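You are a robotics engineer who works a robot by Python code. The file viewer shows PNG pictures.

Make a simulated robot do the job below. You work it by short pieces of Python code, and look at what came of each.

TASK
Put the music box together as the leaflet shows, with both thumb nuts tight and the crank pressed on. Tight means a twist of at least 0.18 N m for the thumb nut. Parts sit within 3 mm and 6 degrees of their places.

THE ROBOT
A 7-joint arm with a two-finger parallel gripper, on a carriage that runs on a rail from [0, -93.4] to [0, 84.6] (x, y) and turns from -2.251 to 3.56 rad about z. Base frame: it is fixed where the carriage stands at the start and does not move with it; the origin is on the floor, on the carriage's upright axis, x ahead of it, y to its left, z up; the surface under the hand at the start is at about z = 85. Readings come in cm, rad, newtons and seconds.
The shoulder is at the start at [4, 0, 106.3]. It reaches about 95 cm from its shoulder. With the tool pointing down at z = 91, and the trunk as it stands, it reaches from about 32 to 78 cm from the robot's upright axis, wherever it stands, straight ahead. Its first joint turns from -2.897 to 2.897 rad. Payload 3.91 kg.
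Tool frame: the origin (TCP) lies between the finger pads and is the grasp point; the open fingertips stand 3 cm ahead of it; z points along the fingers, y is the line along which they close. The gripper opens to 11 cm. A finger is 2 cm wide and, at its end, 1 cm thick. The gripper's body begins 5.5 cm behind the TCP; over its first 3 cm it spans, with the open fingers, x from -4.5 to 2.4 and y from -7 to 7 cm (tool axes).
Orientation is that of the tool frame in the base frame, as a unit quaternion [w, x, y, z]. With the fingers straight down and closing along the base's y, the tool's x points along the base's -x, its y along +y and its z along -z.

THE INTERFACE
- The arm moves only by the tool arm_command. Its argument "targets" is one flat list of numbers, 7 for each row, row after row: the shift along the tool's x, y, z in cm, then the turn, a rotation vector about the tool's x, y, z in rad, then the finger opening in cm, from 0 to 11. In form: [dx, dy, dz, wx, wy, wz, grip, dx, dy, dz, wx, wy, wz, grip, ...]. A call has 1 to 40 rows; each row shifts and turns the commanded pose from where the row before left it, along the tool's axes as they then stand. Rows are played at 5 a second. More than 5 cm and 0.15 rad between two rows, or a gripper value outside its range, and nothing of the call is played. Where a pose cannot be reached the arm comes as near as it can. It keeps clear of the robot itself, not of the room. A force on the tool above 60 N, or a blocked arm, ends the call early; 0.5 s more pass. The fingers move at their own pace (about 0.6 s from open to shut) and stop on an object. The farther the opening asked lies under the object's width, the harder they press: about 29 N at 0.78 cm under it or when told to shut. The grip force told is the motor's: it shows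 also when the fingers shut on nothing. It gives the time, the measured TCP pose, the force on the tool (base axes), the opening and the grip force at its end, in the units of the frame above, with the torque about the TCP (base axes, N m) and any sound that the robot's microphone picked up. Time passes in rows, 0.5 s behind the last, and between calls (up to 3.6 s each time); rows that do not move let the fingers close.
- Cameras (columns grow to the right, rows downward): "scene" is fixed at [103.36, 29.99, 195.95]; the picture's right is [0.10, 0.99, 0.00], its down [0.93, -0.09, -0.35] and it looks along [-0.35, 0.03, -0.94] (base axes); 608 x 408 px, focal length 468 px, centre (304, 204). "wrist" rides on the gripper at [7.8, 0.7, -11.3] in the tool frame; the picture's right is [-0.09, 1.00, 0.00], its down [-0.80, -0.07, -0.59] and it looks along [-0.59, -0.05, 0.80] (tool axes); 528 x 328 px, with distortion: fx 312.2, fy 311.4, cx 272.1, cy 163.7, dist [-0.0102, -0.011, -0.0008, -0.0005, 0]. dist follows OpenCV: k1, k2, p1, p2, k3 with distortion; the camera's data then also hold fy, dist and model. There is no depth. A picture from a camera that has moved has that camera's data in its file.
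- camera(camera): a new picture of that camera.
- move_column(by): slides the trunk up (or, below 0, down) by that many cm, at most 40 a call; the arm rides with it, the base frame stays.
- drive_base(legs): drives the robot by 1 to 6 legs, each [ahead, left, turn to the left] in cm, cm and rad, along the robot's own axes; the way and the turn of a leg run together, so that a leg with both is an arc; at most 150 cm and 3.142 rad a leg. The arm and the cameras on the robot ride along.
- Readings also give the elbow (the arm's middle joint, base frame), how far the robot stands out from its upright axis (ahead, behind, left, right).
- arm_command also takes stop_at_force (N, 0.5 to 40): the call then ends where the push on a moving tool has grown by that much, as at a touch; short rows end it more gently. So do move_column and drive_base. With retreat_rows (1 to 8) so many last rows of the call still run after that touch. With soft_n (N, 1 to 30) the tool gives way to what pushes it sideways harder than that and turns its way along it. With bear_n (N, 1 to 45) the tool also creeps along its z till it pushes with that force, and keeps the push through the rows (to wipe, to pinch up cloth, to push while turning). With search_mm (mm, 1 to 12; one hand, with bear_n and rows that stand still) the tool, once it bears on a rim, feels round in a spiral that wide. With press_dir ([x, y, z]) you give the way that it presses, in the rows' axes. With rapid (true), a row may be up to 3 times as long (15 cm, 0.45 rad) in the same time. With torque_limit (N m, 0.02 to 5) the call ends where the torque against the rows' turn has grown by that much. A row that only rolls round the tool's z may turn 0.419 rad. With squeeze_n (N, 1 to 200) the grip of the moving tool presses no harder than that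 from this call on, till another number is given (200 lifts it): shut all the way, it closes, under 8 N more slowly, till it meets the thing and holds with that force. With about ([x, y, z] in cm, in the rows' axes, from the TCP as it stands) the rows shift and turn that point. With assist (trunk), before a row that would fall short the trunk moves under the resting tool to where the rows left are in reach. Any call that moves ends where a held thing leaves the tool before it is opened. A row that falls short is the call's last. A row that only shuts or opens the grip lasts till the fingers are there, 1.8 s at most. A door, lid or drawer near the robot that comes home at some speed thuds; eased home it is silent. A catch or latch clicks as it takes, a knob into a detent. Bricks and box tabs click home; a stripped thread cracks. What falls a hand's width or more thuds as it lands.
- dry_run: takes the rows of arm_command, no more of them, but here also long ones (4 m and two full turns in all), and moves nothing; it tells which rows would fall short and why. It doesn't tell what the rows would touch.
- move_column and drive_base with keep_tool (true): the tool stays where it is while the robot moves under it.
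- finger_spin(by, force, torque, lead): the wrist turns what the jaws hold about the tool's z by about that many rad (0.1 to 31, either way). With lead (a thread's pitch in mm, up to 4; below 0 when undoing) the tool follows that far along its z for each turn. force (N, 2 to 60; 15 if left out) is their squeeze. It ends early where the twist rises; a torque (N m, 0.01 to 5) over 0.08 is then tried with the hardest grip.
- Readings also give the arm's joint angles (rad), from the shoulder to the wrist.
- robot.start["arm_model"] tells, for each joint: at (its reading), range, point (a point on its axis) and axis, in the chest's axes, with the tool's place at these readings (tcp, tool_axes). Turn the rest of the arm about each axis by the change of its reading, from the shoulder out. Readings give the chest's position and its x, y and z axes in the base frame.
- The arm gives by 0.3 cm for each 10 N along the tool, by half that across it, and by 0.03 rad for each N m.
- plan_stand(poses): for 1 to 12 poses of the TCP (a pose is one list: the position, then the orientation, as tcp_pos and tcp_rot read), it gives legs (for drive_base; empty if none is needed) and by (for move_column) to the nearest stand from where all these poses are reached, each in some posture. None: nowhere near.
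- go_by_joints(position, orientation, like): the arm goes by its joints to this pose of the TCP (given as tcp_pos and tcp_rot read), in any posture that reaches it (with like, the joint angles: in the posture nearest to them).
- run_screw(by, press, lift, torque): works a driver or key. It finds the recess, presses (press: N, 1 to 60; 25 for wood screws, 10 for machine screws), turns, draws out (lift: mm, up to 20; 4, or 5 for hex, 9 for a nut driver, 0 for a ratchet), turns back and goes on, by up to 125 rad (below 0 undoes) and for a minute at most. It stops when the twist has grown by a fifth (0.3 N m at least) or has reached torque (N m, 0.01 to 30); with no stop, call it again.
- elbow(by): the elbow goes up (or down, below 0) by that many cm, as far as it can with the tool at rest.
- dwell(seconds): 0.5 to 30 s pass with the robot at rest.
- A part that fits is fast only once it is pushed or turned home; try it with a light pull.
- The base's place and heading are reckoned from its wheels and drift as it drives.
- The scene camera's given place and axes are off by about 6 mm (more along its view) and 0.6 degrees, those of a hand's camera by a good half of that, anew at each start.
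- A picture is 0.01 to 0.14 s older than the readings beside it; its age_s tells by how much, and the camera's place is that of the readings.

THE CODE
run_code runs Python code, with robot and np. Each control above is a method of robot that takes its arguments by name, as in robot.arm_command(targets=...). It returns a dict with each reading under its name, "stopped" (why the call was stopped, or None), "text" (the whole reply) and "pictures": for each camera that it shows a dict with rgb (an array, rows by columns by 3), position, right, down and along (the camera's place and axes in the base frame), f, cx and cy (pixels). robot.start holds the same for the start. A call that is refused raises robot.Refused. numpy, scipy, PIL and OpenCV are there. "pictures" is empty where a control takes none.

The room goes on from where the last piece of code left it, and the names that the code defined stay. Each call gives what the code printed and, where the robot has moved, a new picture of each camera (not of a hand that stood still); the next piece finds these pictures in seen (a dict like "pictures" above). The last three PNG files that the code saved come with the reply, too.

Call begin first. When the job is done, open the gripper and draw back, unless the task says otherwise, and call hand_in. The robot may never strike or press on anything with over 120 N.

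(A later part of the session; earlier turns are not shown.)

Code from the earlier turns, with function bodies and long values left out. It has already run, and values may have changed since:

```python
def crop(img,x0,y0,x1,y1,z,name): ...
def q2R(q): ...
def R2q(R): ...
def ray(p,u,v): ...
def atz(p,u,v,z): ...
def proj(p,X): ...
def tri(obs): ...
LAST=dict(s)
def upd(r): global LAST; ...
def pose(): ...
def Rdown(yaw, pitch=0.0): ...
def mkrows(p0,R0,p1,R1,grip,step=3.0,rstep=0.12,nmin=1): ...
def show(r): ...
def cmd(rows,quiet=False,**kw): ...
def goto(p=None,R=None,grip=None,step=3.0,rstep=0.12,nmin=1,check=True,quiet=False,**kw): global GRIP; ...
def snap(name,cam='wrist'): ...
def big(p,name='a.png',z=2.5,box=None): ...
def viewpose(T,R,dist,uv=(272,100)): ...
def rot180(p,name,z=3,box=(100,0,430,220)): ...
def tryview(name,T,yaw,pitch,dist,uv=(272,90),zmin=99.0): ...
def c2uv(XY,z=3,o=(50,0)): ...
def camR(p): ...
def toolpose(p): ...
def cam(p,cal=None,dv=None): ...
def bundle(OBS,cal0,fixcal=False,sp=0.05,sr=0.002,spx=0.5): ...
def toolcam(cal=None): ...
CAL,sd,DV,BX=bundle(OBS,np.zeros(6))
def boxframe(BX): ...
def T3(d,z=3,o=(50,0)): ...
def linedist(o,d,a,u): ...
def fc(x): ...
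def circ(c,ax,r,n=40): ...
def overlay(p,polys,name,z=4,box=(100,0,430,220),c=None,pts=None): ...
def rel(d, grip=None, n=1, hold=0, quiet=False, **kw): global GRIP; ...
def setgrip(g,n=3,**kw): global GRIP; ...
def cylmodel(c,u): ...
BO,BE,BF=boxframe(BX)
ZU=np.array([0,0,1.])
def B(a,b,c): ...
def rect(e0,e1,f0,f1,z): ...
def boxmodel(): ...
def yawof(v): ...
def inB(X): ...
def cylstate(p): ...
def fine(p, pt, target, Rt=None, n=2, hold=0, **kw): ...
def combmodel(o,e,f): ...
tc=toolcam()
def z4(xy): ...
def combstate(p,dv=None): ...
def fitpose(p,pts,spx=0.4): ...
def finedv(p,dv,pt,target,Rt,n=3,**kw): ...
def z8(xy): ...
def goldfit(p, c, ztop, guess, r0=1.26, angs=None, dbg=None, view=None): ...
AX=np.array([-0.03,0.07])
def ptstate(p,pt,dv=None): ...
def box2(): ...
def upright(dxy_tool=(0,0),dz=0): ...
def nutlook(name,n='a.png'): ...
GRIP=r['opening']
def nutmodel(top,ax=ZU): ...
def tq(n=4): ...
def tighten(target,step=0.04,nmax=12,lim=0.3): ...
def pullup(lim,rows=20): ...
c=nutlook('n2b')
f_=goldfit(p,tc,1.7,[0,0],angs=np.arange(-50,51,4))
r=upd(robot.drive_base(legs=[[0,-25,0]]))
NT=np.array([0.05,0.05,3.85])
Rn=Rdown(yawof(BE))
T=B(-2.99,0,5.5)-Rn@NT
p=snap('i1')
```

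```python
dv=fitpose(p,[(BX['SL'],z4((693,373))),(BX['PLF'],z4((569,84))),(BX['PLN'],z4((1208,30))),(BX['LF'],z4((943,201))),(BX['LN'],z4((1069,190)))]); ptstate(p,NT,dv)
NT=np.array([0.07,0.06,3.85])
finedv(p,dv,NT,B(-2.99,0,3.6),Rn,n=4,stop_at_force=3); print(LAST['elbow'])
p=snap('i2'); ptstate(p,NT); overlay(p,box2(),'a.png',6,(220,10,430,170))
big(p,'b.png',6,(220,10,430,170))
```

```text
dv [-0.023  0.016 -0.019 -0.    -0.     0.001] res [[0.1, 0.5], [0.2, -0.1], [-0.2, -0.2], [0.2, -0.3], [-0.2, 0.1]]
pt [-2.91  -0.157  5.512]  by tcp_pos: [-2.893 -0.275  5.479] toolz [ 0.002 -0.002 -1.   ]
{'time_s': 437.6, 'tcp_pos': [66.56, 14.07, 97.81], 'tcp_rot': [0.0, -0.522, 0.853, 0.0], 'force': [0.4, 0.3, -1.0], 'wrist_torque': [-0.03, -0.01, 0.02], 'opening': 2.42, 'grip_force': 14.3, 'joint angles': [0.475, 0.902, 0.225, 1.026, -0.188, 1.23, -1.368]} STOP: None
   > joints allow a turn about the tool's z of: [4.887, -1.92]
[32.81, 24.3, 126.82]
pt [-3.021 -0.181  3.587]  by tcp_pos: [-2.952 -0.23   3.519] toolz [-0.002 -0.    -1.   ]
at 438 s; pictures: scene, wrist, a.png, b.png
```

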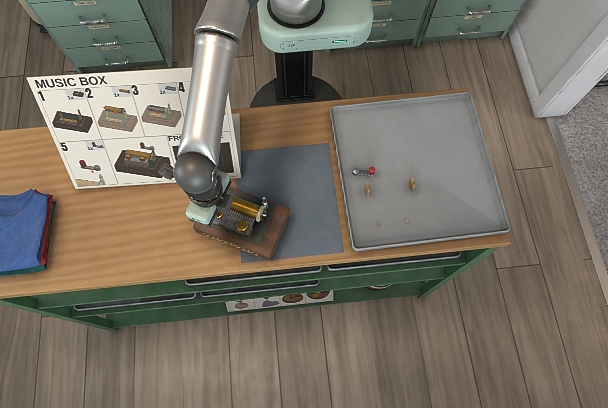

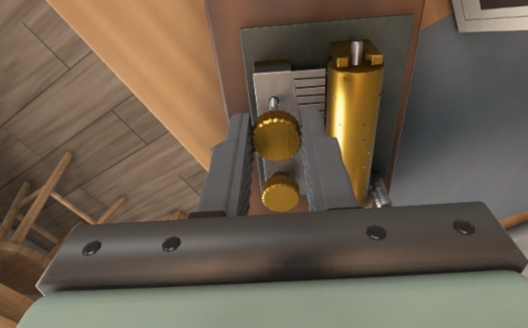

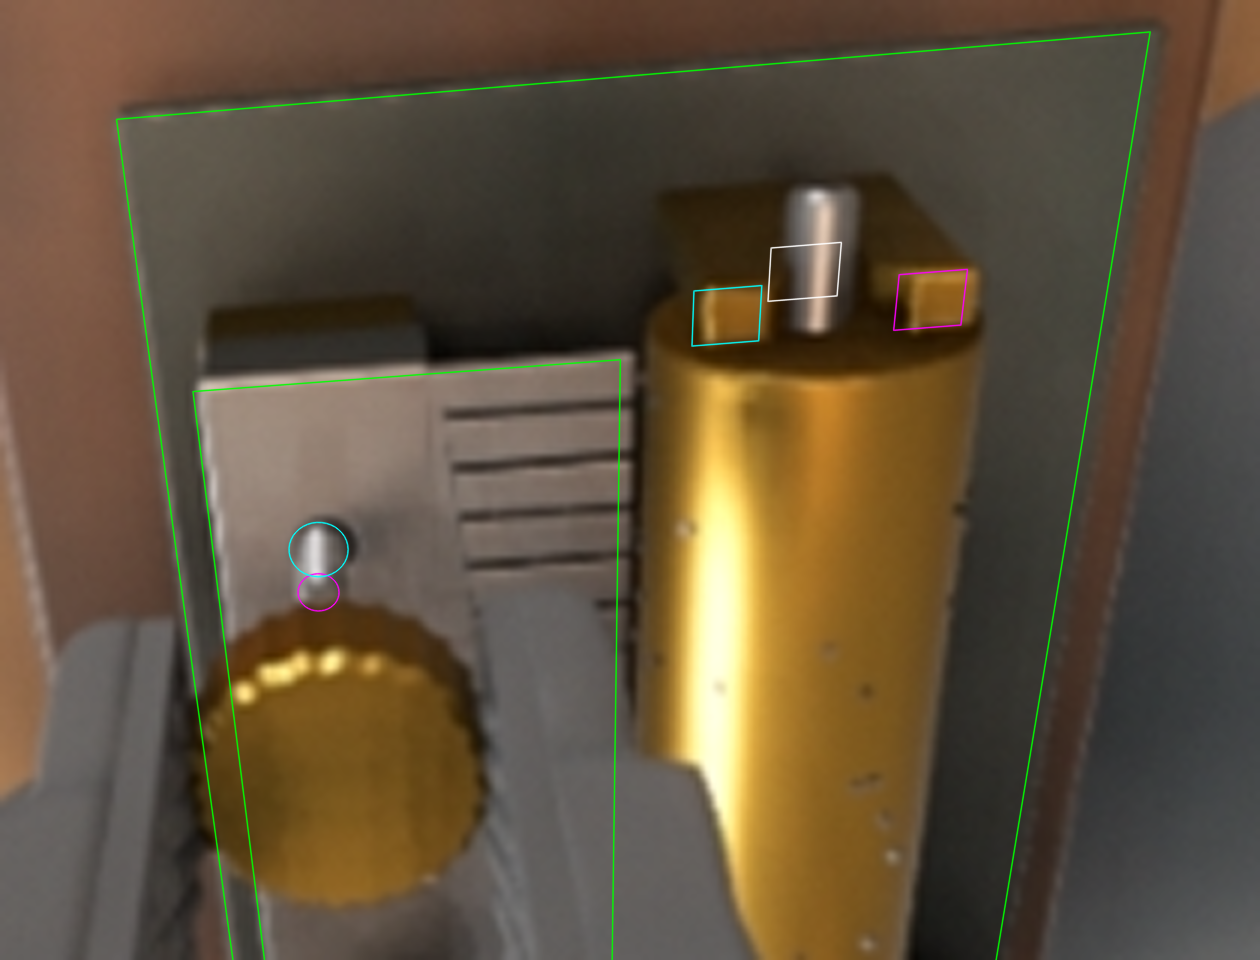

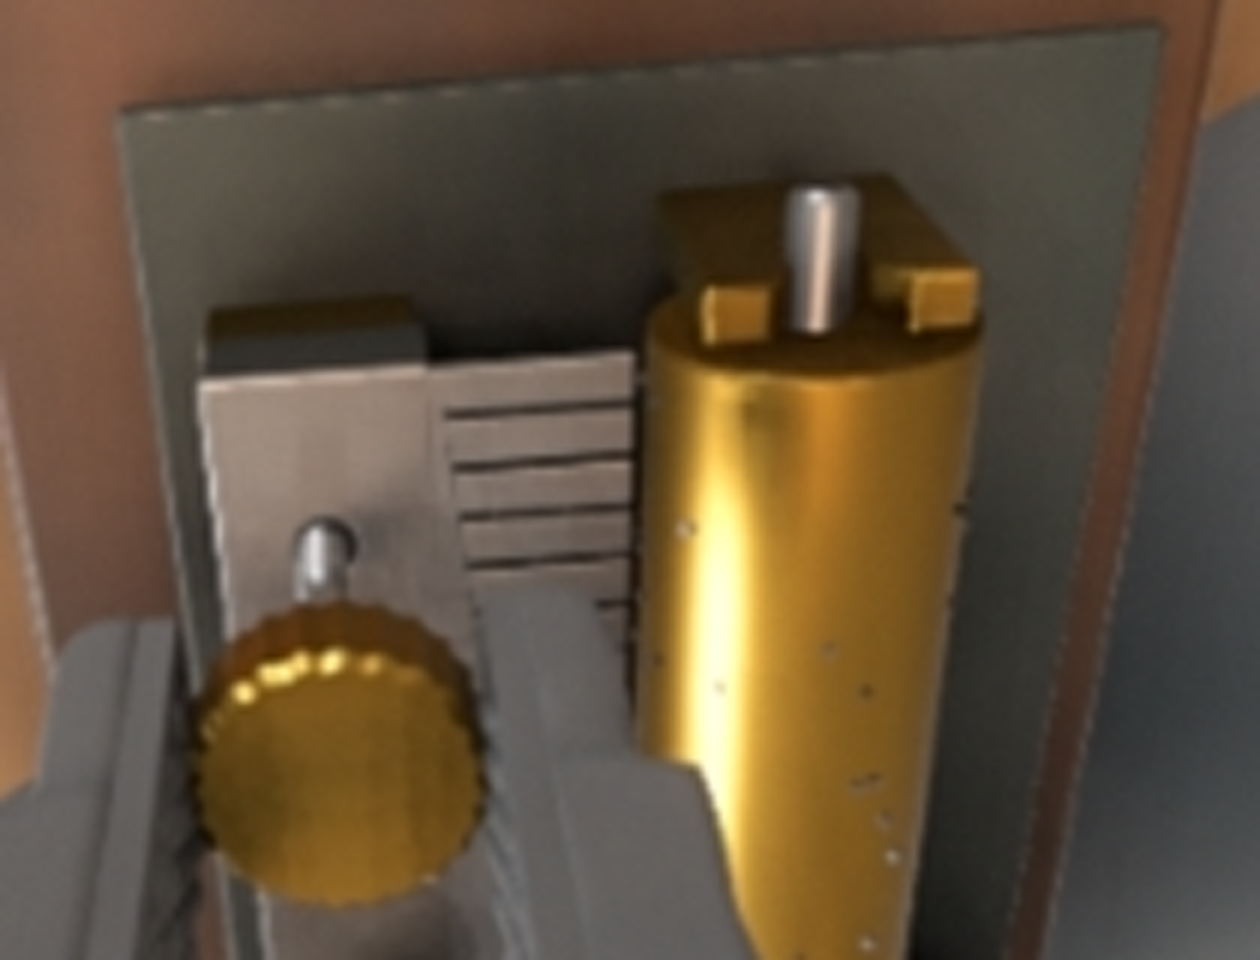

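```python
z6=lambda xy:c2uv(xy,6,(220,10))
dv=fitpose(p,[(BX['SL'],z6((320,590))),(BX['PLF'],z6((120,116))),(BX['PLN'],z6((1163,29))),(BX['LF'],z6((736,313))),(BX['LN'],z6((943,297)))]); c=ptstate(p,NT,dv)
rel((-2.99-c[0])*BE+(0-c[1])*BF-1.0*ZU,n=4,stop_at_force=2.5)
p=snap('i3'); ptstate(p,NT); overlay(p,box2(),'a.png',6,(220,10,430,170)); big(p,'b.png',6,(220,10,430,170))
```

```text
dv [ 0.07   0.03  -0.117 -0.    -0.001  0.001] res [[0.5, 0.4], [0.2, -0.3], [-0.4, -0.1], [-0.0, -0.1], [-0.4, 0.1]]
pt [-2.962 -0.128  3.47 ]  by tcp_pos: [-2.952 -0.23   3.519] toolz [-0.001 -0.    -1.   ]
{'time_s': 438.8, 'tcp_pos': [66.75, 13.85, 96.83], 'tcp_rot': [0.0, -0.522, 0.853, 0.0], 'force': [-0.2, 0.0, -0.2], 'wrist_torque': [0.0, 0.01, 0.02], 'opening': 2.42, 'grip_force': 13.8, 'joint angles': [0.475, 0.915, 0.223, 1.03, -0.19, 1.215, -1.368]} STOP: None
   > joints allow a turn about the tool's z of: [4.887, -1.92]
pt [-2.914  0.063  2.685]  by tcp_pos: [-3.061  0.039  2.539] toolz [-0.  0. -1.]
at 439 s; pictures: scene, wrist, a.png, b.png
```

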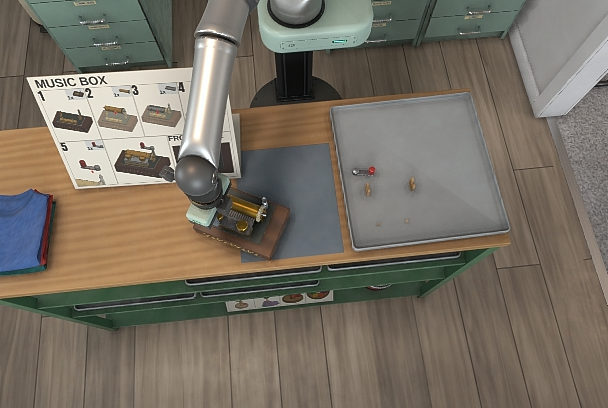

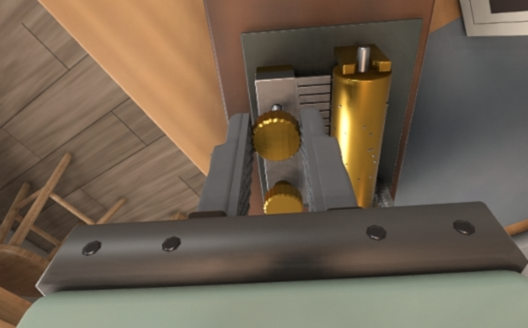

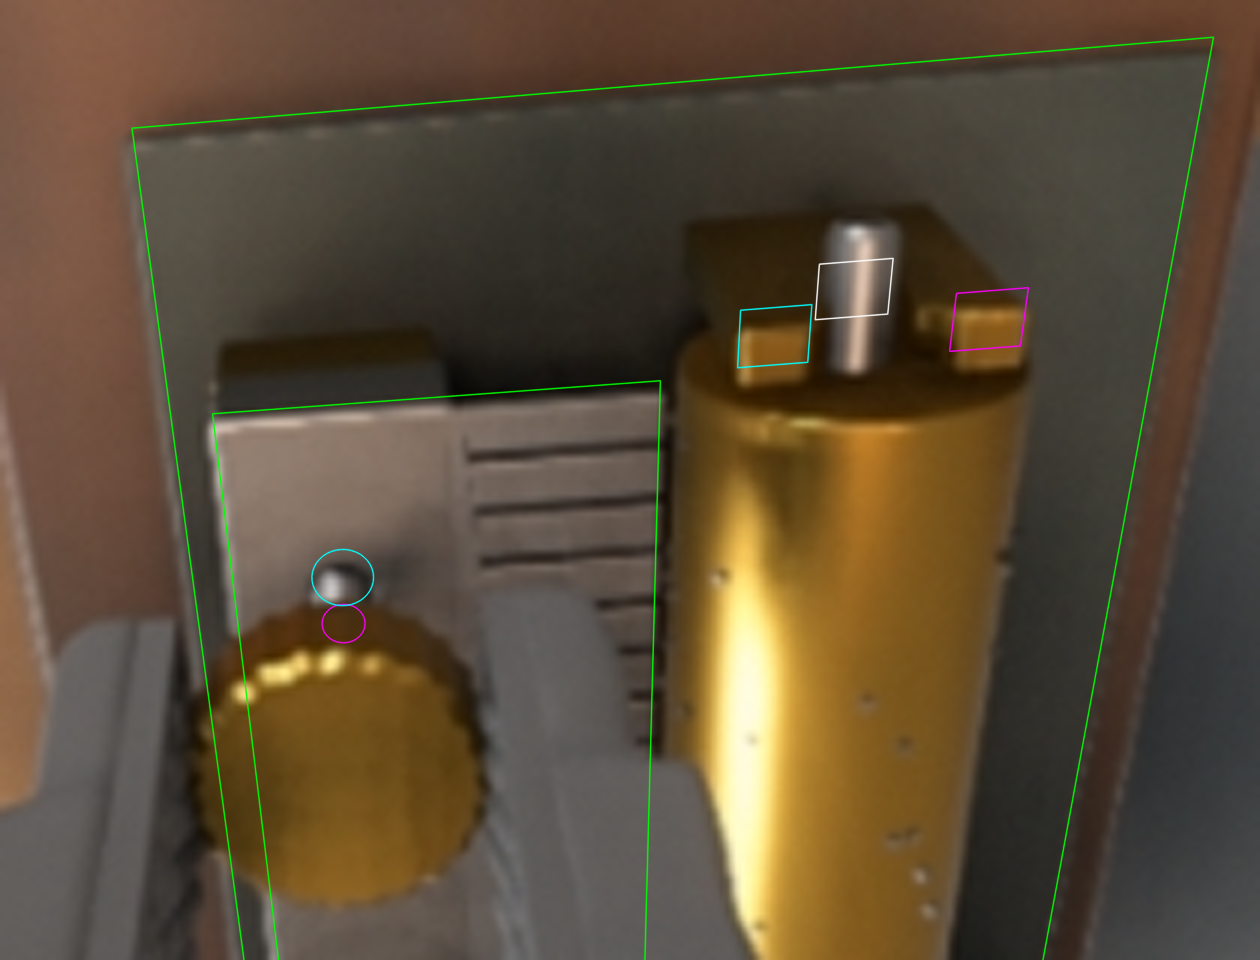

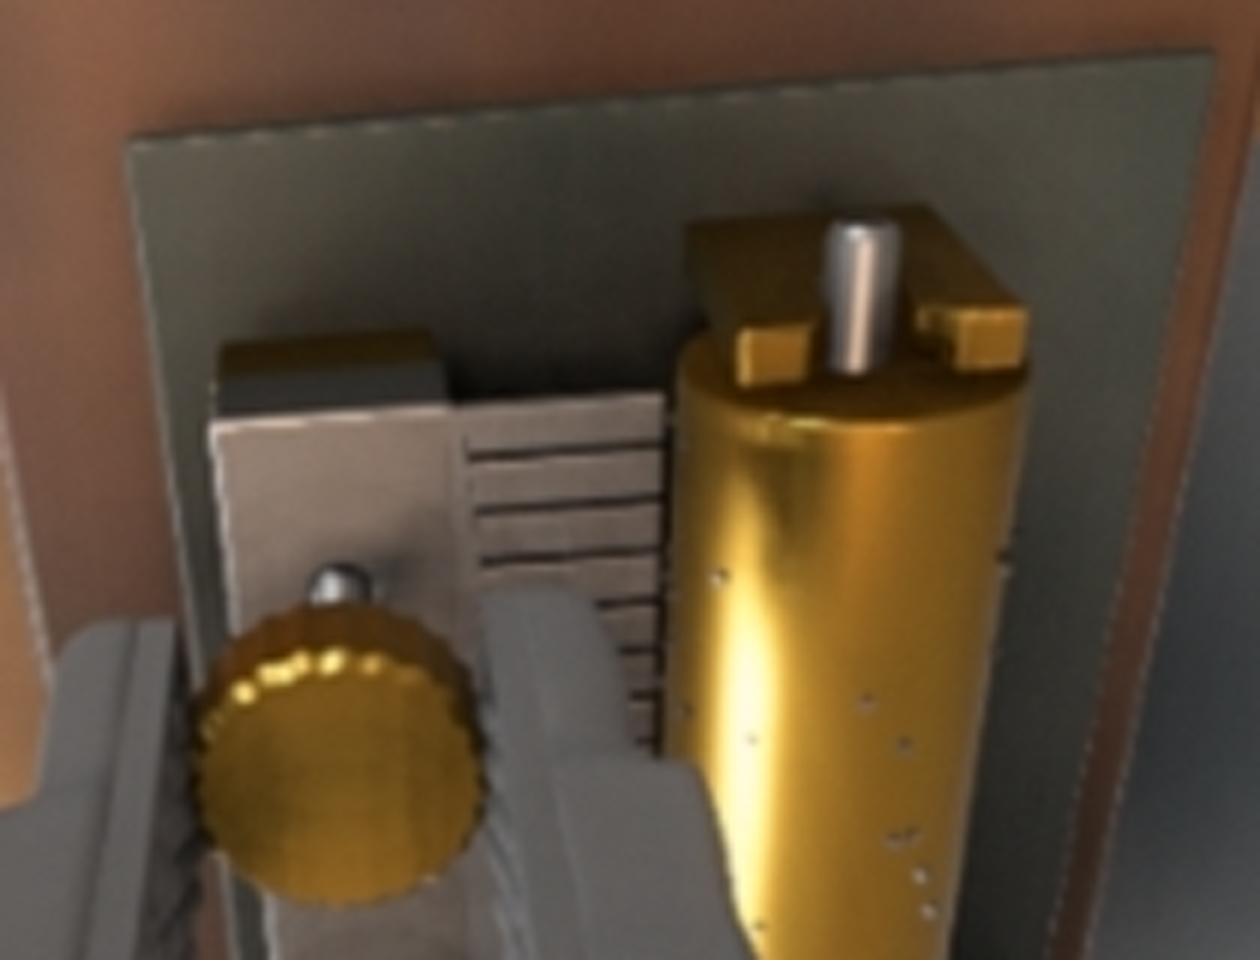

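```python
dv=fitpose(p,[(BX['PLF'],z6((128,146))),(BX['PLN'],z6((1215,55))),(BX['LF'],z6((773,354))),(BX['LN'],z6((989,338))),(B(-2.99,0,1.2),z6((341,591)))]); c=ptstate(p,NT,dv)
rel(0.7*((-2.99-c[0])*BE+(0-c[1])*BF)-0.15*ZU,n=1,stop_at_force=2.5,quiet=True)
r=rel(-1.3*ZU,n=17,stop_at_force=2.5)
p=snap('i4'); ptstate(p,NT); overlay(p,box2(),'a.png',6,(220,10,430,170))
```

```text
dv [-0.076 -0.089 -0.119 -0.001 -0.     0.   ] res [[0.5, -0.5], [-0.4, -0.2], [0.1, -0.1], [-0.2, 0.0], [-0.0, 0.6]]
pt [-3.029  0.039  2.566]  by tcp_pos: [-3.061  0.039  2.539] toolz [ 0. -0. -1.]
{'time_s': 441.9, 'tcp_pos': [66.63, 14.03, 95.93], 'tcp_rot': [0.0, -0.522, 0.853, -0.001], 'force': [-1.6, -3.5, -1.1], 'wrist_torque': [-0.04, -0.01, 0.03], 'opening': 2.42, 'grip_force': 14.2, 'joint angles': [0.475, 0.922, 0.222, 1.04, -0.192, 1.197, -1.367]} STOP: stopped in row 11: the force on the tool changed by as much as was asked; the commanded pose now lies on the row's line, as far along as the tool got
   > joints allow a turn about the tool's z of: [4.887, -1.92]
   > stopped in row 11: the force on the tool changed by as much as was asked; the commanded pose now lies on the row's line, as far along as the tool got
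pt [-3.122 -0.146  1.655]  by tcp_pos: [-2.96  -0.143  1.639] toolz [-0.001 -0.002 -1.   ]
at 442 s; pictures: scene, wrist, a.png
```

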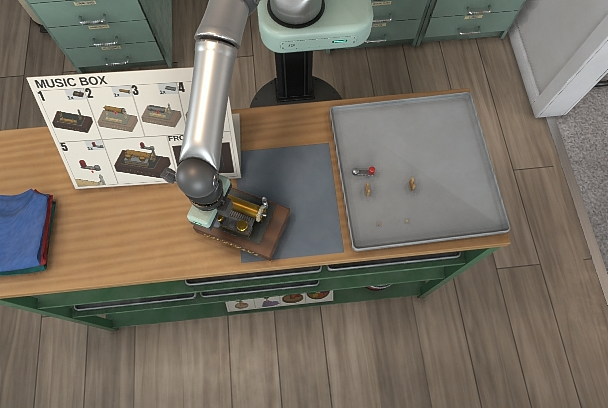

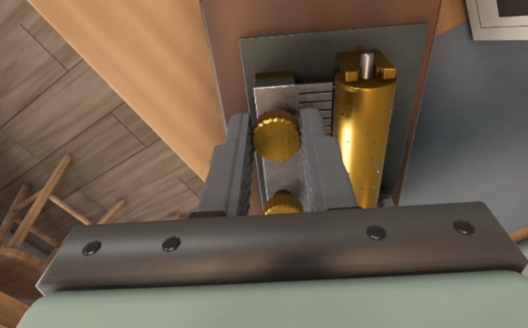

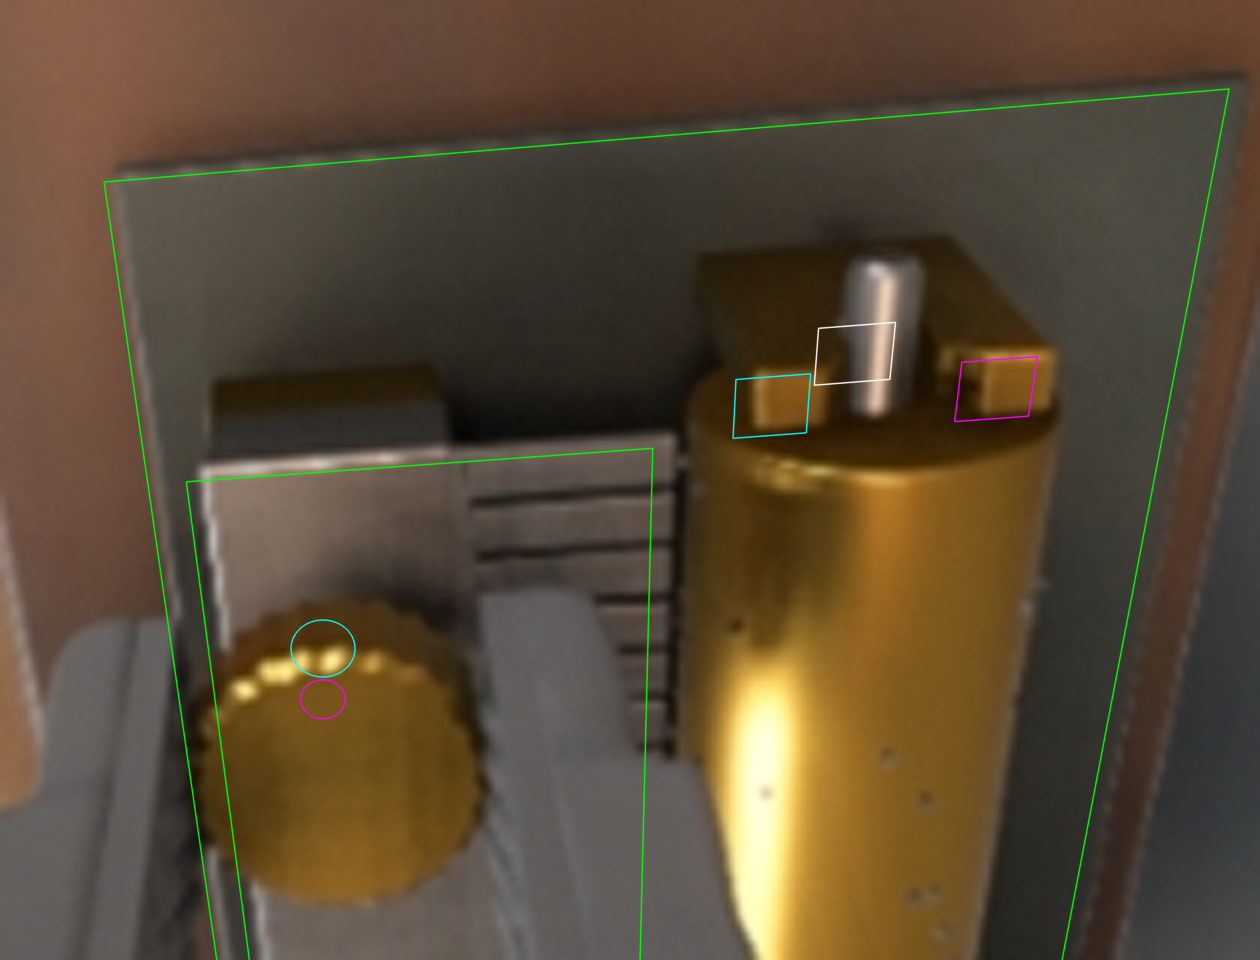

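```python
r=rel([-0.03,-0.06,0],n=1,hold=4)
for i in range(5):
    if r['mean force'][2]>1.0: break
    r=rel([0,0,-0.06],n=1,hold=4,quiet=True); print(r['mean force'],r['tcp_pos'])
for k in range(3):
    r=cmd([[0,0,0.0025,0,0,0.2,GRIP]]*7+[[0,0,0,0,0,0,GRIP]]*3,torque_limit=0.1)
    p=snap('j%d'%k); ptstate(p,NT)
    if r['stopped']: break
```

```text
{'time_s': 443.0, 'tcp_pos': [66.63, 14.03, 95.93], 'tcp_rot': [0.0, -0.522, 0.853, -0.001], 'force': [0.1, -2.7, 0.4], 'wrist_torque': [0.0, 0.02, 0.01], 'opening': 2.42, 'grip_force': 14.0, 'joint angles': [0.475, 0.922, 0.222, 1.04, -0.192, 1.197, -1.367]} STOP: None
   > mean force: [-0.29, -2.34, 0.09]
   > joints allow a turn about the tool's z of: [4.887, -1.92]
[-0.17, -2.62, 0.25] [66.63, 14.03, 95.93]
[-0.44, -2.43, 2.14] [66.63, 14.03, 95.93]
{'time_s': 447.3, 'tcp_pos': [66.63, 14.04, 95.91], 'tcp_rot': [0.0, 0.151, 0.989, -0.002], 'force': [-0.1, -1.5, 2.5], 'wrist_torque': [0.01, 0.04, 0.0], 'opening': 2.42, 'grip_force': 14.0, 'joint angles': [0.335, 0.915, -0.065, 1.037, 0.052, 1.19, -0.089]} STOP: None
   > mean force: [-0.64, -1.13, 2.76]
   > joints allow a turn about the tool's z of: [3.491, -3.316]
pt [-2.988 -0.186  1.702]  by tcp_pos: [-2.844 -0.169  1.618] toolz [-0.002 -0.003 -1.   ]
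{'time_s': 449.4, 'tcp_pos': [66.64, 14.04, 95.89], 'tcp_rot': [-0.001, 0.752, 0.659, 0.001], 'force': [0.6, -0.9, 3.4], 'wrist_torque': [0.0, 0.0, -0.01], 'opening': 2.42, 'grip_force': 14.0, 'joint angles': [0.202, 0.937, -0.342, 1.037, 0.295, 1.211, 1.187]} STOP: None
   > mean force: [0.08, -0.45, 2.93]
   > joints allow a turn about the tool's z of: [2.094, -4.712]
pt [-2.961 -0.005  1.746]  by tcp_pos: [-2.776 -0.057  1.599] toolz [-0.003  0.    -1.   ]
{'time_s': 451.5, 'tcp_pos': [66.6, 13.85, 95.9], 'tcp_rot': [-0.002, 1.0, 0.019, 0.0], 'force': [0.2, -1.6, 2.2], 'wrist_torque': [-0.01, 0.05, 0.01], 'opening': 2.42, 'grip_force': 14.6, 'joint angles': [0.087, 0.988, -0.604, 1.033, 0.524, 1.26, 2.478]} STOP: None
   > mean force: [-0.06, -0.88, 2.89]
   > joints allow a turn about the tool's z of: [0.698, -6.109]
pt [-2.98   0.149  1.528]  by tcp_pos: [-3.063  0.049  1.608] toolz [-0.001  0.004 -1.   ]
at 452 s; pictures: scene, wrist
```

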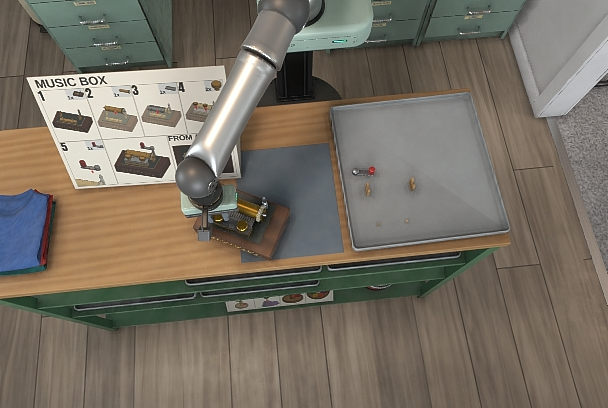

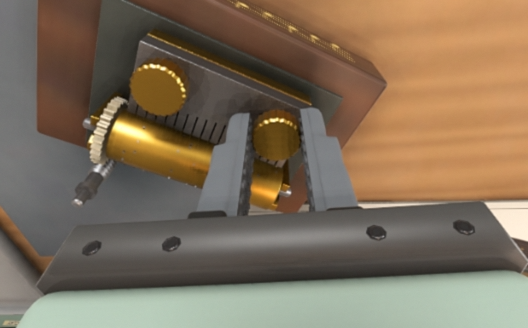

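```python
for i in range(4):
    r=rel([0,0,0.08],n=1,hold=4,quiet=True); print(r['mean force'],r['tcp_pos'])
    if r['mean force'][2]<-2.5: break
caught=r['mean force'][2]<-2.0; print('caught',caught)
rel([0,0,-0.08*(i+1)+0.12],n=2,hold=2)
if caught:
    setgrip(3.7,n=4,quiet=True)
    c0=nutlook('j4','b.png')
    cmd([[0,0,0,0,0,-0.3,GRIP]]*10,quiet=True)
    upright(); c=nutlook('j5')
```

```text
[0.48, -0.46, 0.42] [66.6, 13.85, 95.91]
[-0.07, -0.01, -2.23] [66.6, 13.85, 95.91]
[-0.71, -2.3, -5.62] [66.6, 13.85, 95.91]
caught True
{'time_s': 455.7, 'tcp_pos': [66.6, 13.85, 95.91], 'tcp_rot': [-0.003, 1.0, 0.02, -0.001], 'force': [-0.3, -0.8, -3.5], 'wrist_torque': [-0.08, 0.03, -0.07], 'opening': 2.42, 'grip_force': 14.1, 'joint angles': [0.089, 0.988, -0.602, 1.033, 0.524, 1.26, 2.473]} STOP: None
   > mean force: [-0.7, -0.7, -2.9]
   > joints allow a turn about the tool's z of: [0.698, -6.109]
pt [-2.876  0.108  1.581]  by tcp_pos: [-3.037  0.061  1.648] toolz [-0.002  0.003 -1.   ]
(array([0.144, 0.087, 1.7  ]), np.float64(1.246564630775579), 28, np.float64(0.044247287040095666))
pt [-3.036 -0.104  1.658]  by tcp_pos: [-2.999 -0.142  1.639] toolz [-0.002  0.003 -1.   ]
(array([0.15 , 0.027, 1.7  ]), np.float64(1.2439222825775864), 36, np.float64(0.016194354157139813))
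at 460 s; pictures: scene, wrist, b.png, a.png
```

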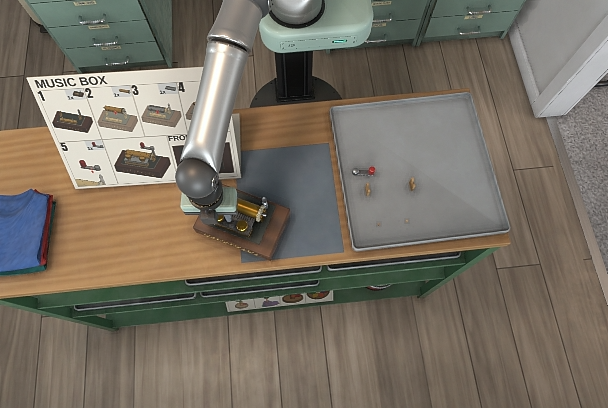

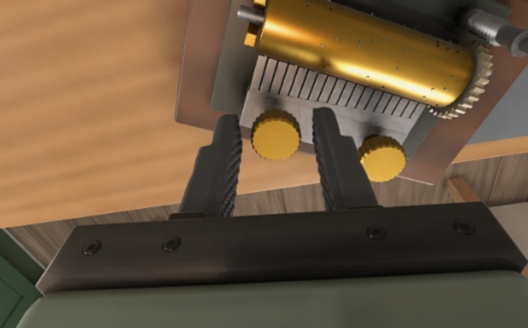

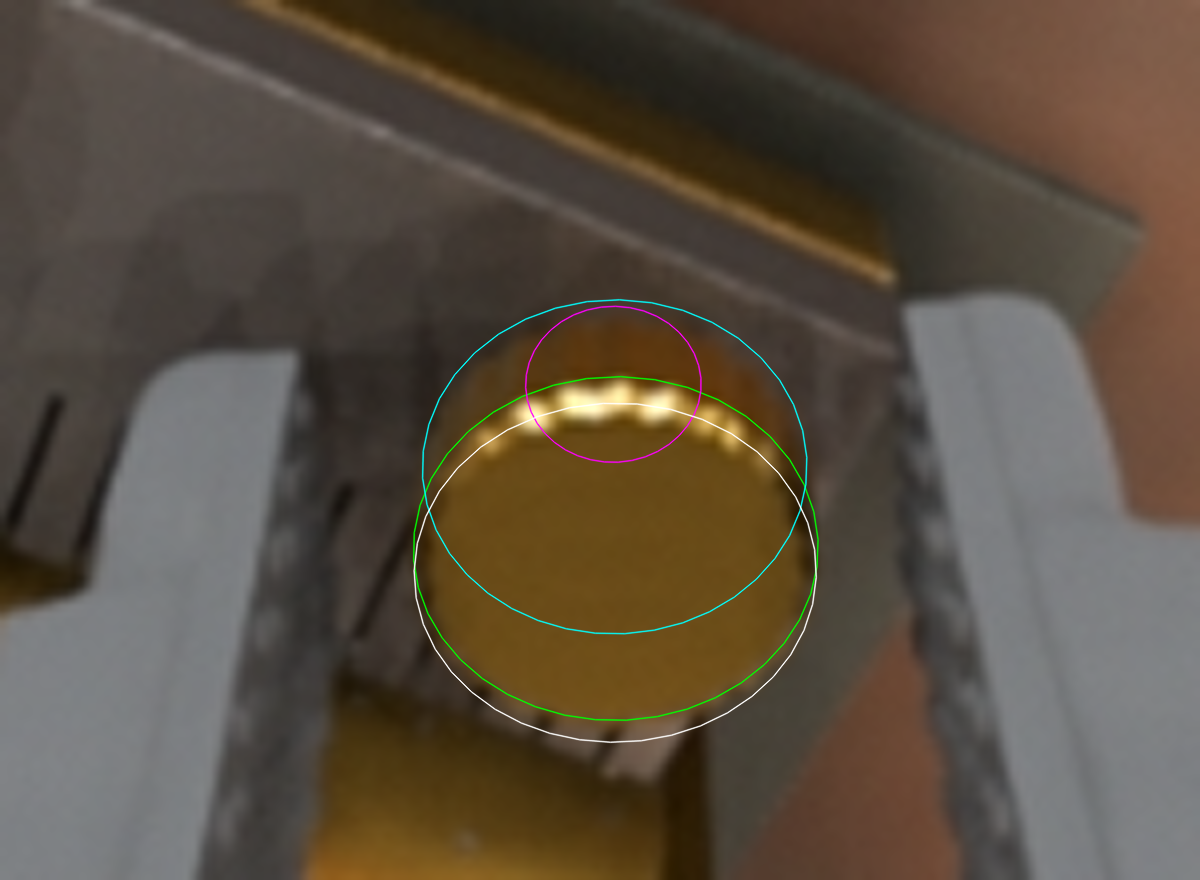

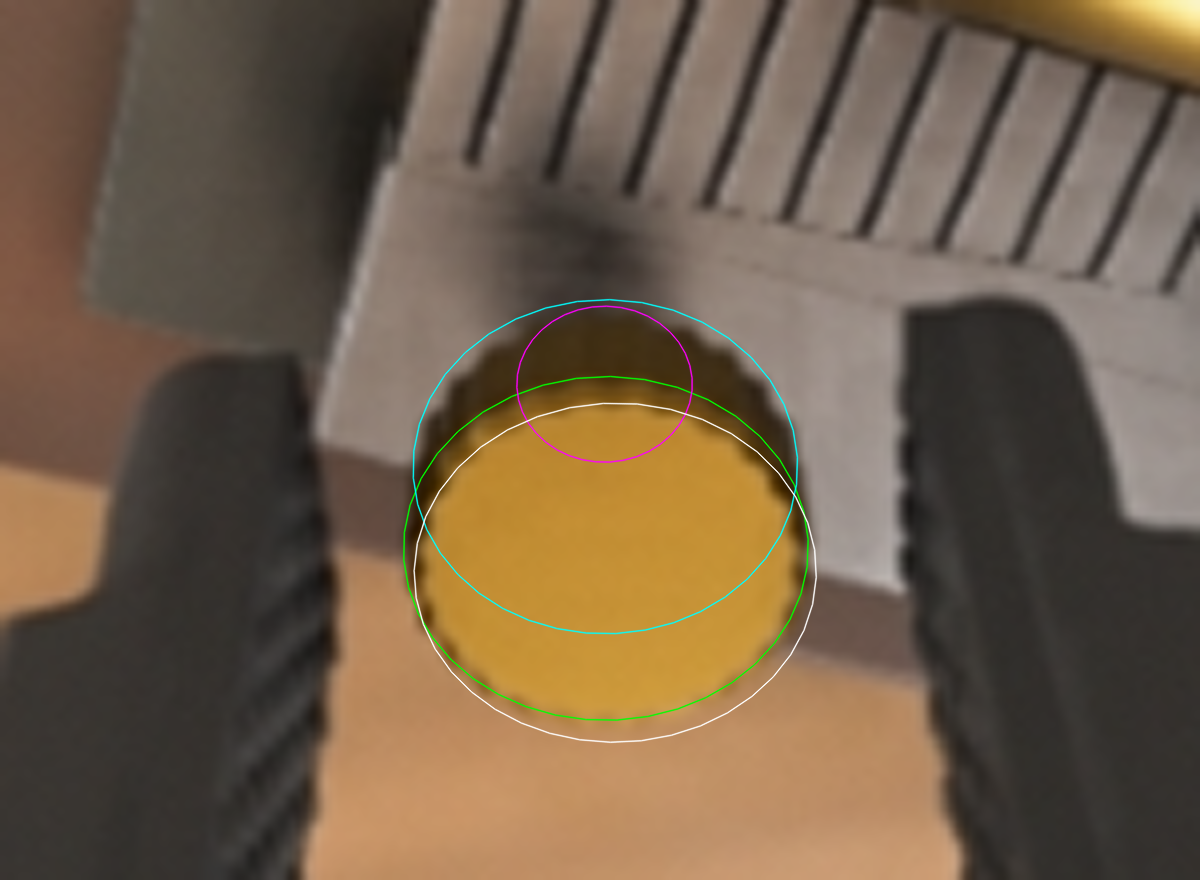

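```python
cmd([[0,-0.03,0.2,0,0,0,GRIP]]+[[0,0,0,0,0,0,GRIP]],quiet=True)
r=upd(robot.finger_spin(by=25,force=12,torque=0.08,lead=0.8)); show(r)
GRIP=r['opening']
c=nutlook('j6')
```

```text
{'time_s': 532.9, 'tcp_pos': [66.67, 13.96, 95.53], 'tcp_rot': [-0.003, 0.655, 0.756, 0.0], 'force': [0.6, 0.1, 0.7], 'wrist_torque': [-0.02, -0.03, 0.02], 'opening': 3.91, 'grip_force': 0.1, 'joint angles': [0.25, 0.934, -0.244, 1.037, 0.211, 1.199, 0.951]} STOP: the twist at the wrist rose to the torque asked for
   > mean force: [0.34, 0.06, -0.1]
   > fingers rolled: 20.874
   > strokes: 9
   > stopped: the twist at the wrist rose to the torque asked for
pt [-2.983 -0.032  1.212]  by tcp_pos: [-2.832 -0.037  1.239] toolz [-0.003  0.001 -1.   ]
(array([-0.023,  0.037,  1.7  ]), np.float64(1.2376101360551868), 36, np.float64(0.022784572712050984))
at 533 s; pictures: scene, wrist, a.png
```

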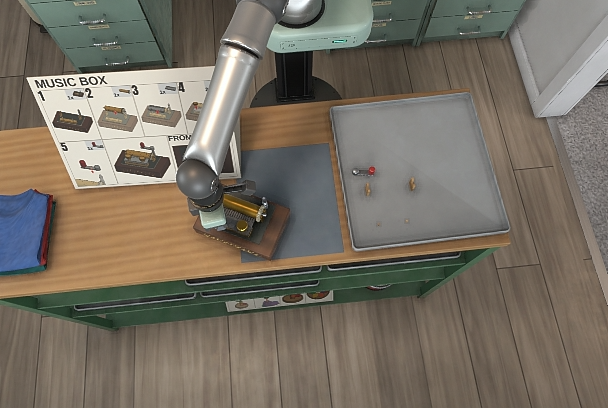

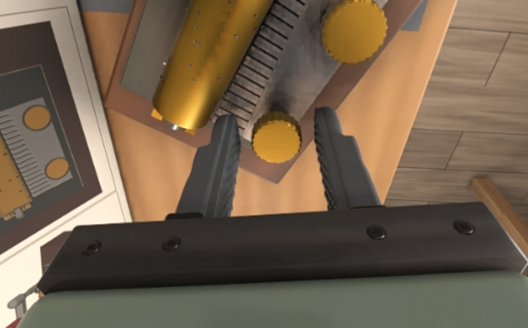

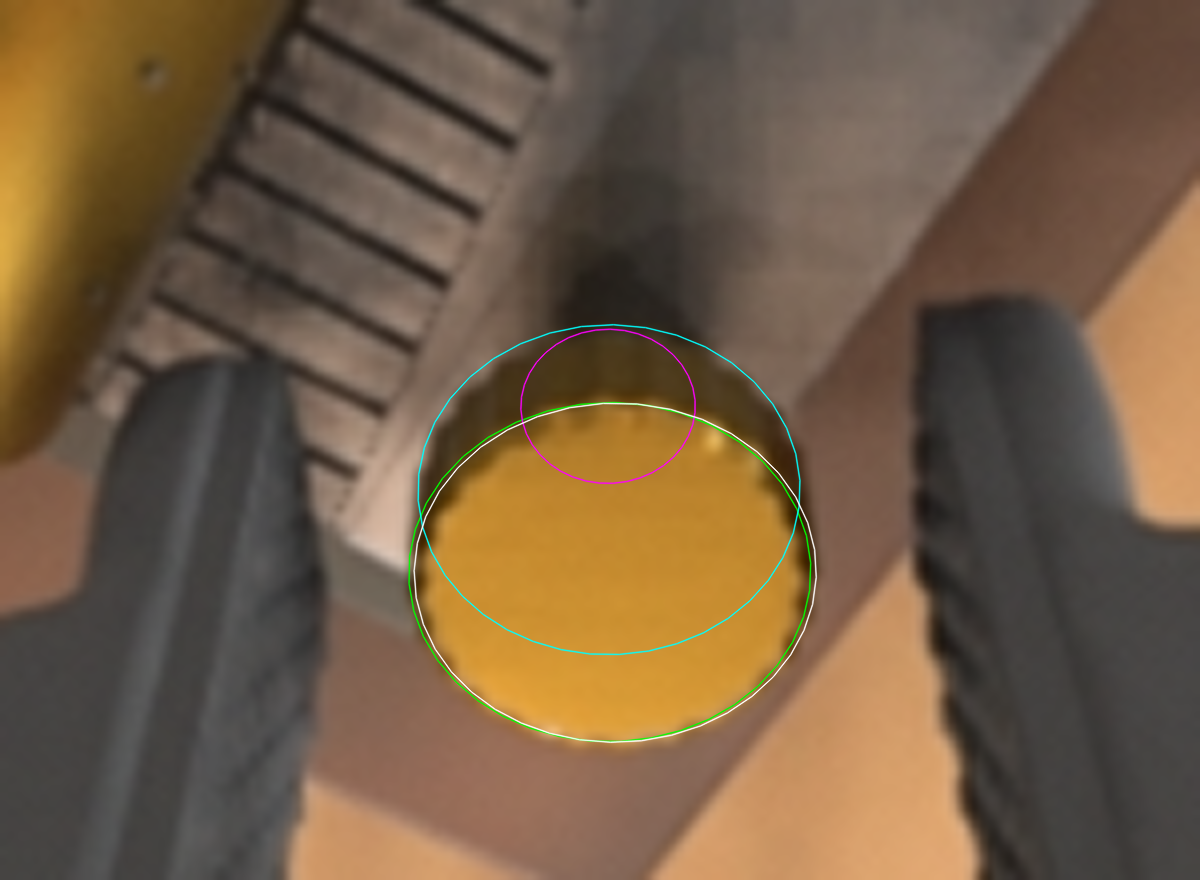

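```python
cmd([[0,0,0,0,0,-0.3,GRIP]]*6,quiet=True)
upright(); c=nutlook('j7')
cmd([[c[0]-AX[0],c[1]-0.05,0,0,0,0,GRIP]]+[[0,0,0,0,0,0,GRIP]],quiet=True)
setgrip(0,n=7,squeeze_n=200)
y0=yawof(-pose()[1][:,0])
r=cmd([[0,0,0.0005,0,0,0.04,GRIP]]*40,torque_limit=0.24)
print('turned deg',y0-yawof(-pose()[1][:,0]))
```

```text
pt [-2.932 -0.119  1.228]  by tcp_pos: [-2.924 -0.084  1.268] toolz [ 0.002 -0.001 -1.   ]
(array([0.062, 0.027, 1.7  ]), np.float64(1.243149742924656), 36, np.float64(0.029297266161661895))
{'time_s': 537.8, 'tcp_pos': [66.68, 14.06, 95.5], 'tcp_rot': [0.002, -0.186, 0.982, 0.0], 'force': [0.4, -0.9, -0.5], 'wrist_torque': [-0.02, -0.01, -0.02], 'opening': 2.41, 'grip_force': 28.5, 'joint angles': [0.426, 0.918, 0.117, 1.049, -0.099, 1.178, -0.691]} STOP: None
   > mean force: [0.39, -0.4, -0.17]
   > joints allow a turn about the tool's z of: [4.189, -2.618]
{'time_s': 546.2, 'tcp_pos': [66.72, 14.09, 95.5], 'tcp_rot': [0.002, 0.574, 0.819, 0.001], 'force': [2.5, 3.4, -0.1], 'wrist_torque': [-0.02, -0.1, 0.12], 'opening': 2.35, 'grip_force': 28.5, 'joint angles': [0.265, 0.922, -0.209, 1.052, 0.183, 1.18, 0.757]} STOP: None
   > joints allow a turn about the tool's z of: [2.443, -4.189]
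turned deg 91.50067408167237
at 546 s; pictures: scene, wrist, a.png
```

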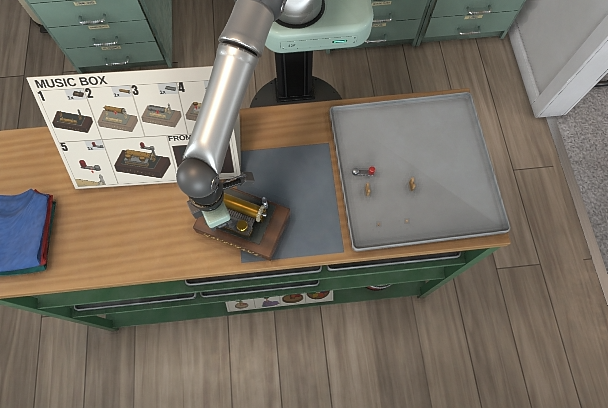

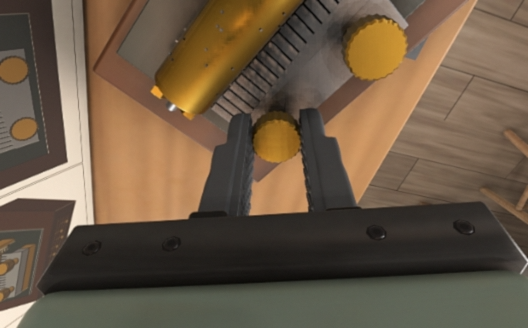

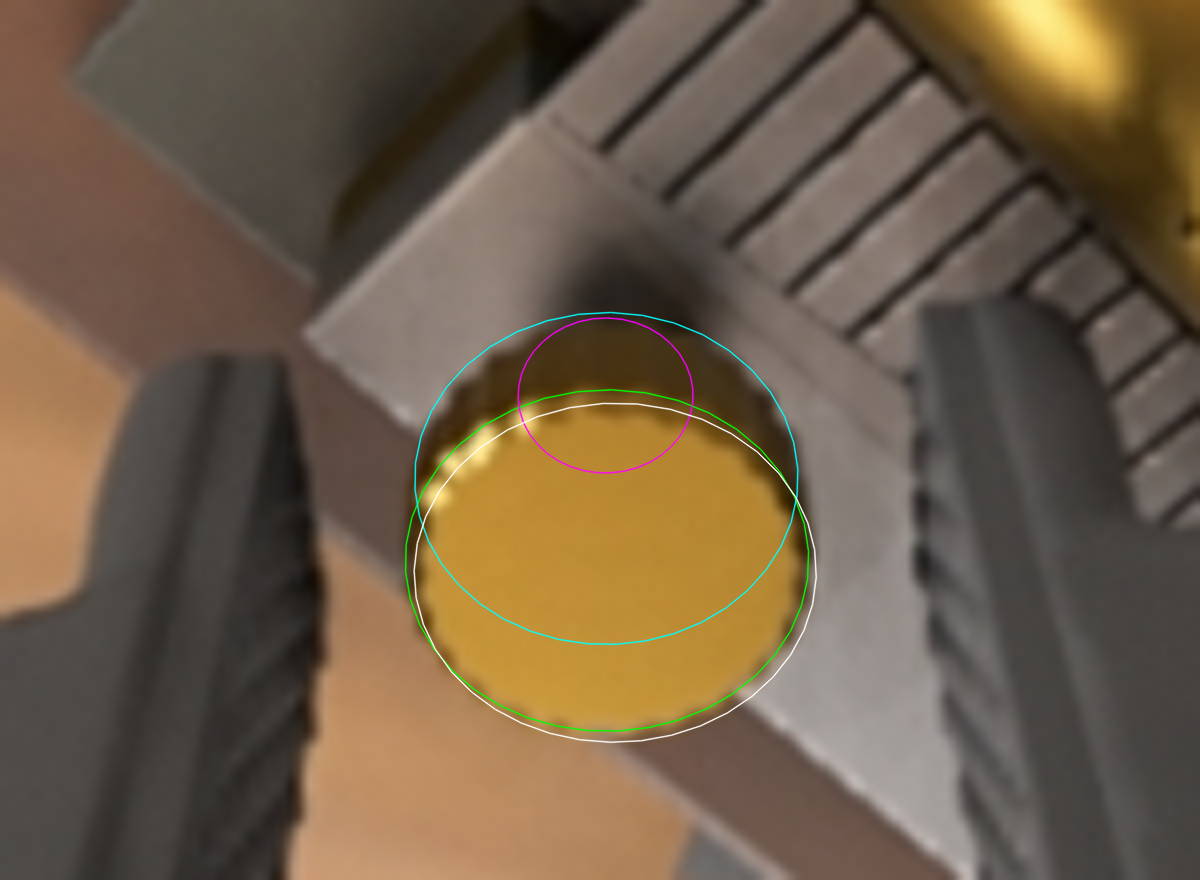

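```python
setgrip(3.7,n=3,quiet=True)
cmd([[0,0,0,0,0,-0.3,GRIP]]*4,quiet=True)
upright(); c=nutlook('j8')
cmd([[c[0]-0.02,c[1]-0.05,0,0,0,0,GRIP]]+[[0,0,0,0,0,0,GRIP]],quiet=True)
r=pullup(0.25,35)
```

```text
pt [-3.105 -0.023  1.196]  by tcp_pos: [-2.957 -0.111  1.108] toolz [ 0.001 -0.003 -1.   ]
(array([-0.029,  0.121,  1.7  ]), np.float64(1.2687017108414038), 36, np.float64(0.016879733509541146))
before [-0.01  0.01 -0.02] [ 0.175 -1.55   0.525]
{'time_s': 565.9, 'tcp_pos': [66.65, 13.93, 95.51], 'tcp_rot': [0.002, 0.332, 0.943, -0.001], 'force': [-1.0, 0.3, 0.3], 'wrist_torque': [-0.01, 0.01, -0.08], 'opening': 2.38, 'grip_force': 29.0, 'joint angles': [0.314, 0.918, -0.105, 1.049, 0.087, 1.176, 0.265]} STOP: stopped in row 35: the torque grew by the amount asked; the commanded pose is now the measured one
   > joints allow a turn about the tool's z of: [3.142, -3.665]
   > stopped in row 35: the torque grew by the amount asked; the commanded pose is now the measured one
turned deg 37.53076222541951
at 566 s; pictures: scene, wrist, a.png
```

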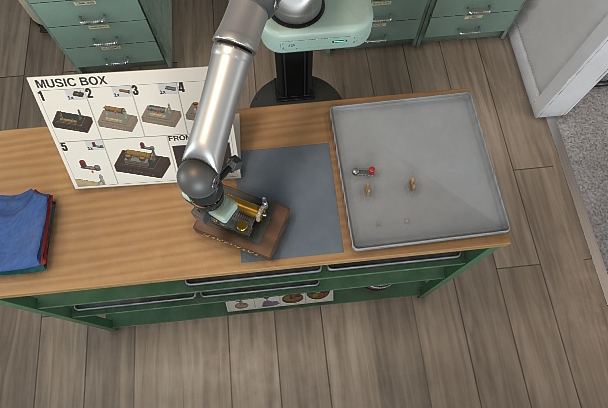

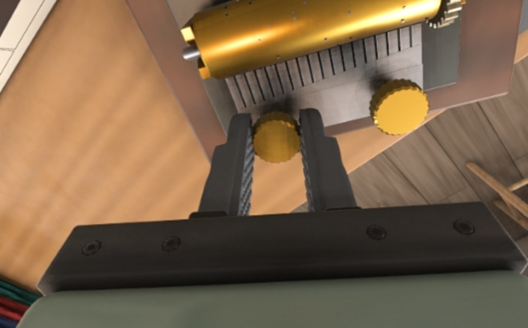

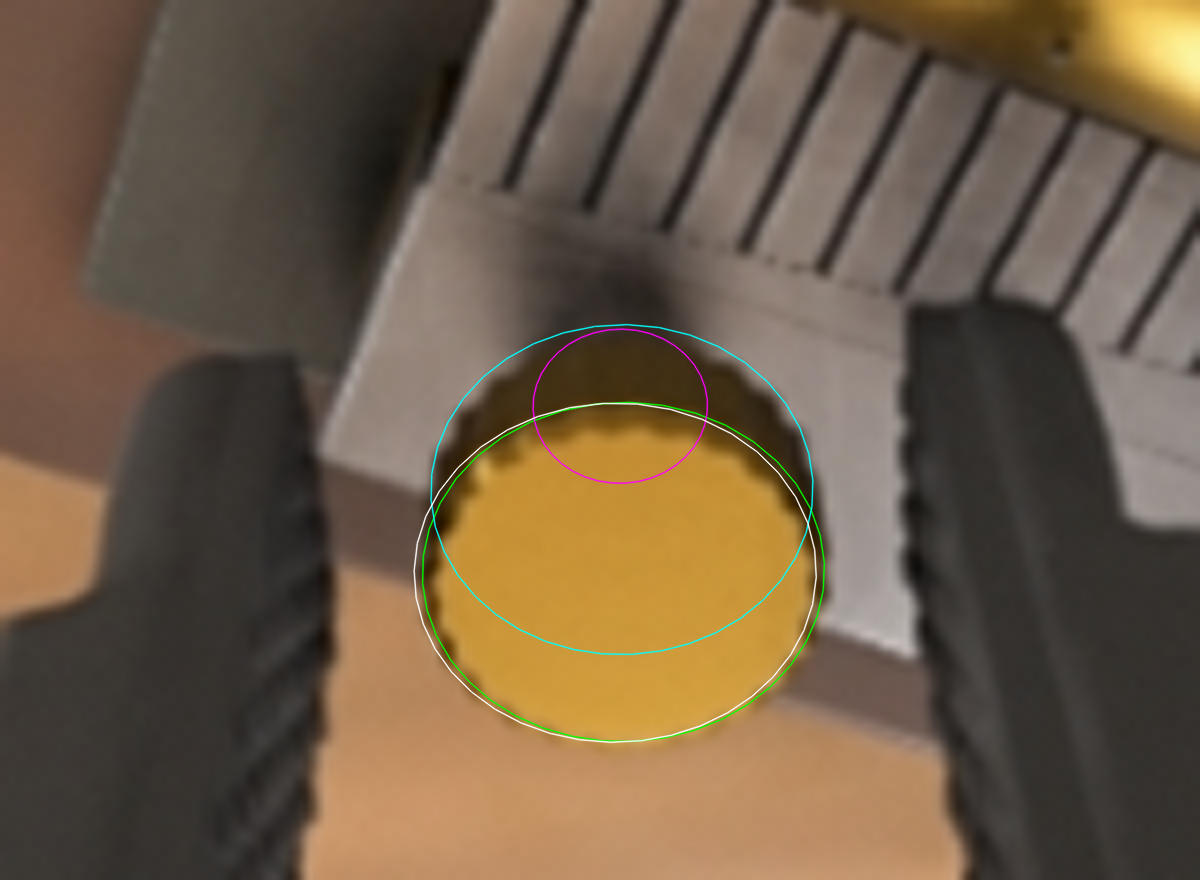

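```python
r=pullup(0.21,10)
setgrip(3.8,n=3,quiet=True)
rel([0,0,4],n=3,quiet=True)
NT=np.array([0.04,0.05,3.72]); Rn=Rdown(-10)
goto(B(2.99,0,1.2)-Rn@NT+[0,0,4],Rn,quiet=True)
p=snap('tmp'); fine(p,NT,B(2.99,0,1.2),Rn,n=5,stop_at_force=3)
c=nutlook('j9')
cmd([[c[0]-AX[0],c[1]-0.05,0,0,0,0,GRIP]]+[[0,0,0,0,0,0,GRIP]],quiet=True)
r=pullup(0.21,10)
setgrip(3.8,n=3,quiet=True)
rel([0,0,8],n=4,quiet=True)
```

```text
before [ 0.02  -0.007  0.003] [-0.025  0.375 -0.525]
{'time_s': 571.5, 'tcp_pos': [66.65, 13.94, 95.51], 'tcp_rot': [0.0, 0.333, 0.943, 0.0], 'force': [-0.3, -0.4, 0.6], 'wrist_torque': [-0.02, -0.02, -0.05], 'opening': 2.35, 'grip_force': 29.1, 'joint angles': [0.314, 0.918, -0.105, 1.049, 0.089, 1.176, 0.267]} STOP: stopped in row 3: the torque grew by the amount asked; the commanded pose is now the measured one
   > joints allow a turn about the tool's z of: [2.967, -3.665]
   > stopped in row 3: the torque grew by the amount asked; the commanded pose is now the measured one
turned deg 0.4705494389818625
{'time_s': 577.7, 'tcp_pos': [69.38, 19.25, 95.24], 'tcp_rot': [0.002, 0.086, 0.996, -0.001], 'force': [0.0, 1.0, -0.3], 'wrist_torque': [0.01, -0.03, -0.01], 'opening': 3.84, 'grip_force': 0.1, 'joint angles': [0.278, 0.949, -0.005, 0.99, 0.003, 1.201, -0.11]} STOP: None
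   > joints allow a turn about the tool's z of: [3.491, -3.142]
pt [2.974 0.009 1.158]  by tcp_pos: [ 3.049 -0.078  1.078] toolz [ 0.001 -0.002 -1.   ]
(array([-0.242,  0.128,  1.7  ]), np.float64(1.2449225002511541), 36, np.float64(0.014160327927190717))
before [0.    0.002 0.   ] [-0.075 -0.9    0.175]
{'time_s': 583.9, 'tcp_pos': [69.61, 19.25, 95.26], 'tcp_rot': [0.001, 0.094, 0.996, -0.002], 'force': [-0.4, -0.5, 0.3], 'wrist_torque': [0.01, 0.01, -0.17], 'opening': 2.39, 'grip_force': 29.1, 'joint angles': [0.274, 0.958, -0.009, 0.97, 0.007, 1.211, -0.093]} STOP: stopped in row 2: the torque grew by the amount asked; the commanded pose is now the measured one
   > joints allow a turn about the tool's z of: [3.491, -3.142]
   > stopped in row 2: the torque grew by the amount asked; the commanded pose is now the measured one
turned deg 1.0271048788247956
at 586 s; pictures: scene, wrist, a.png
```

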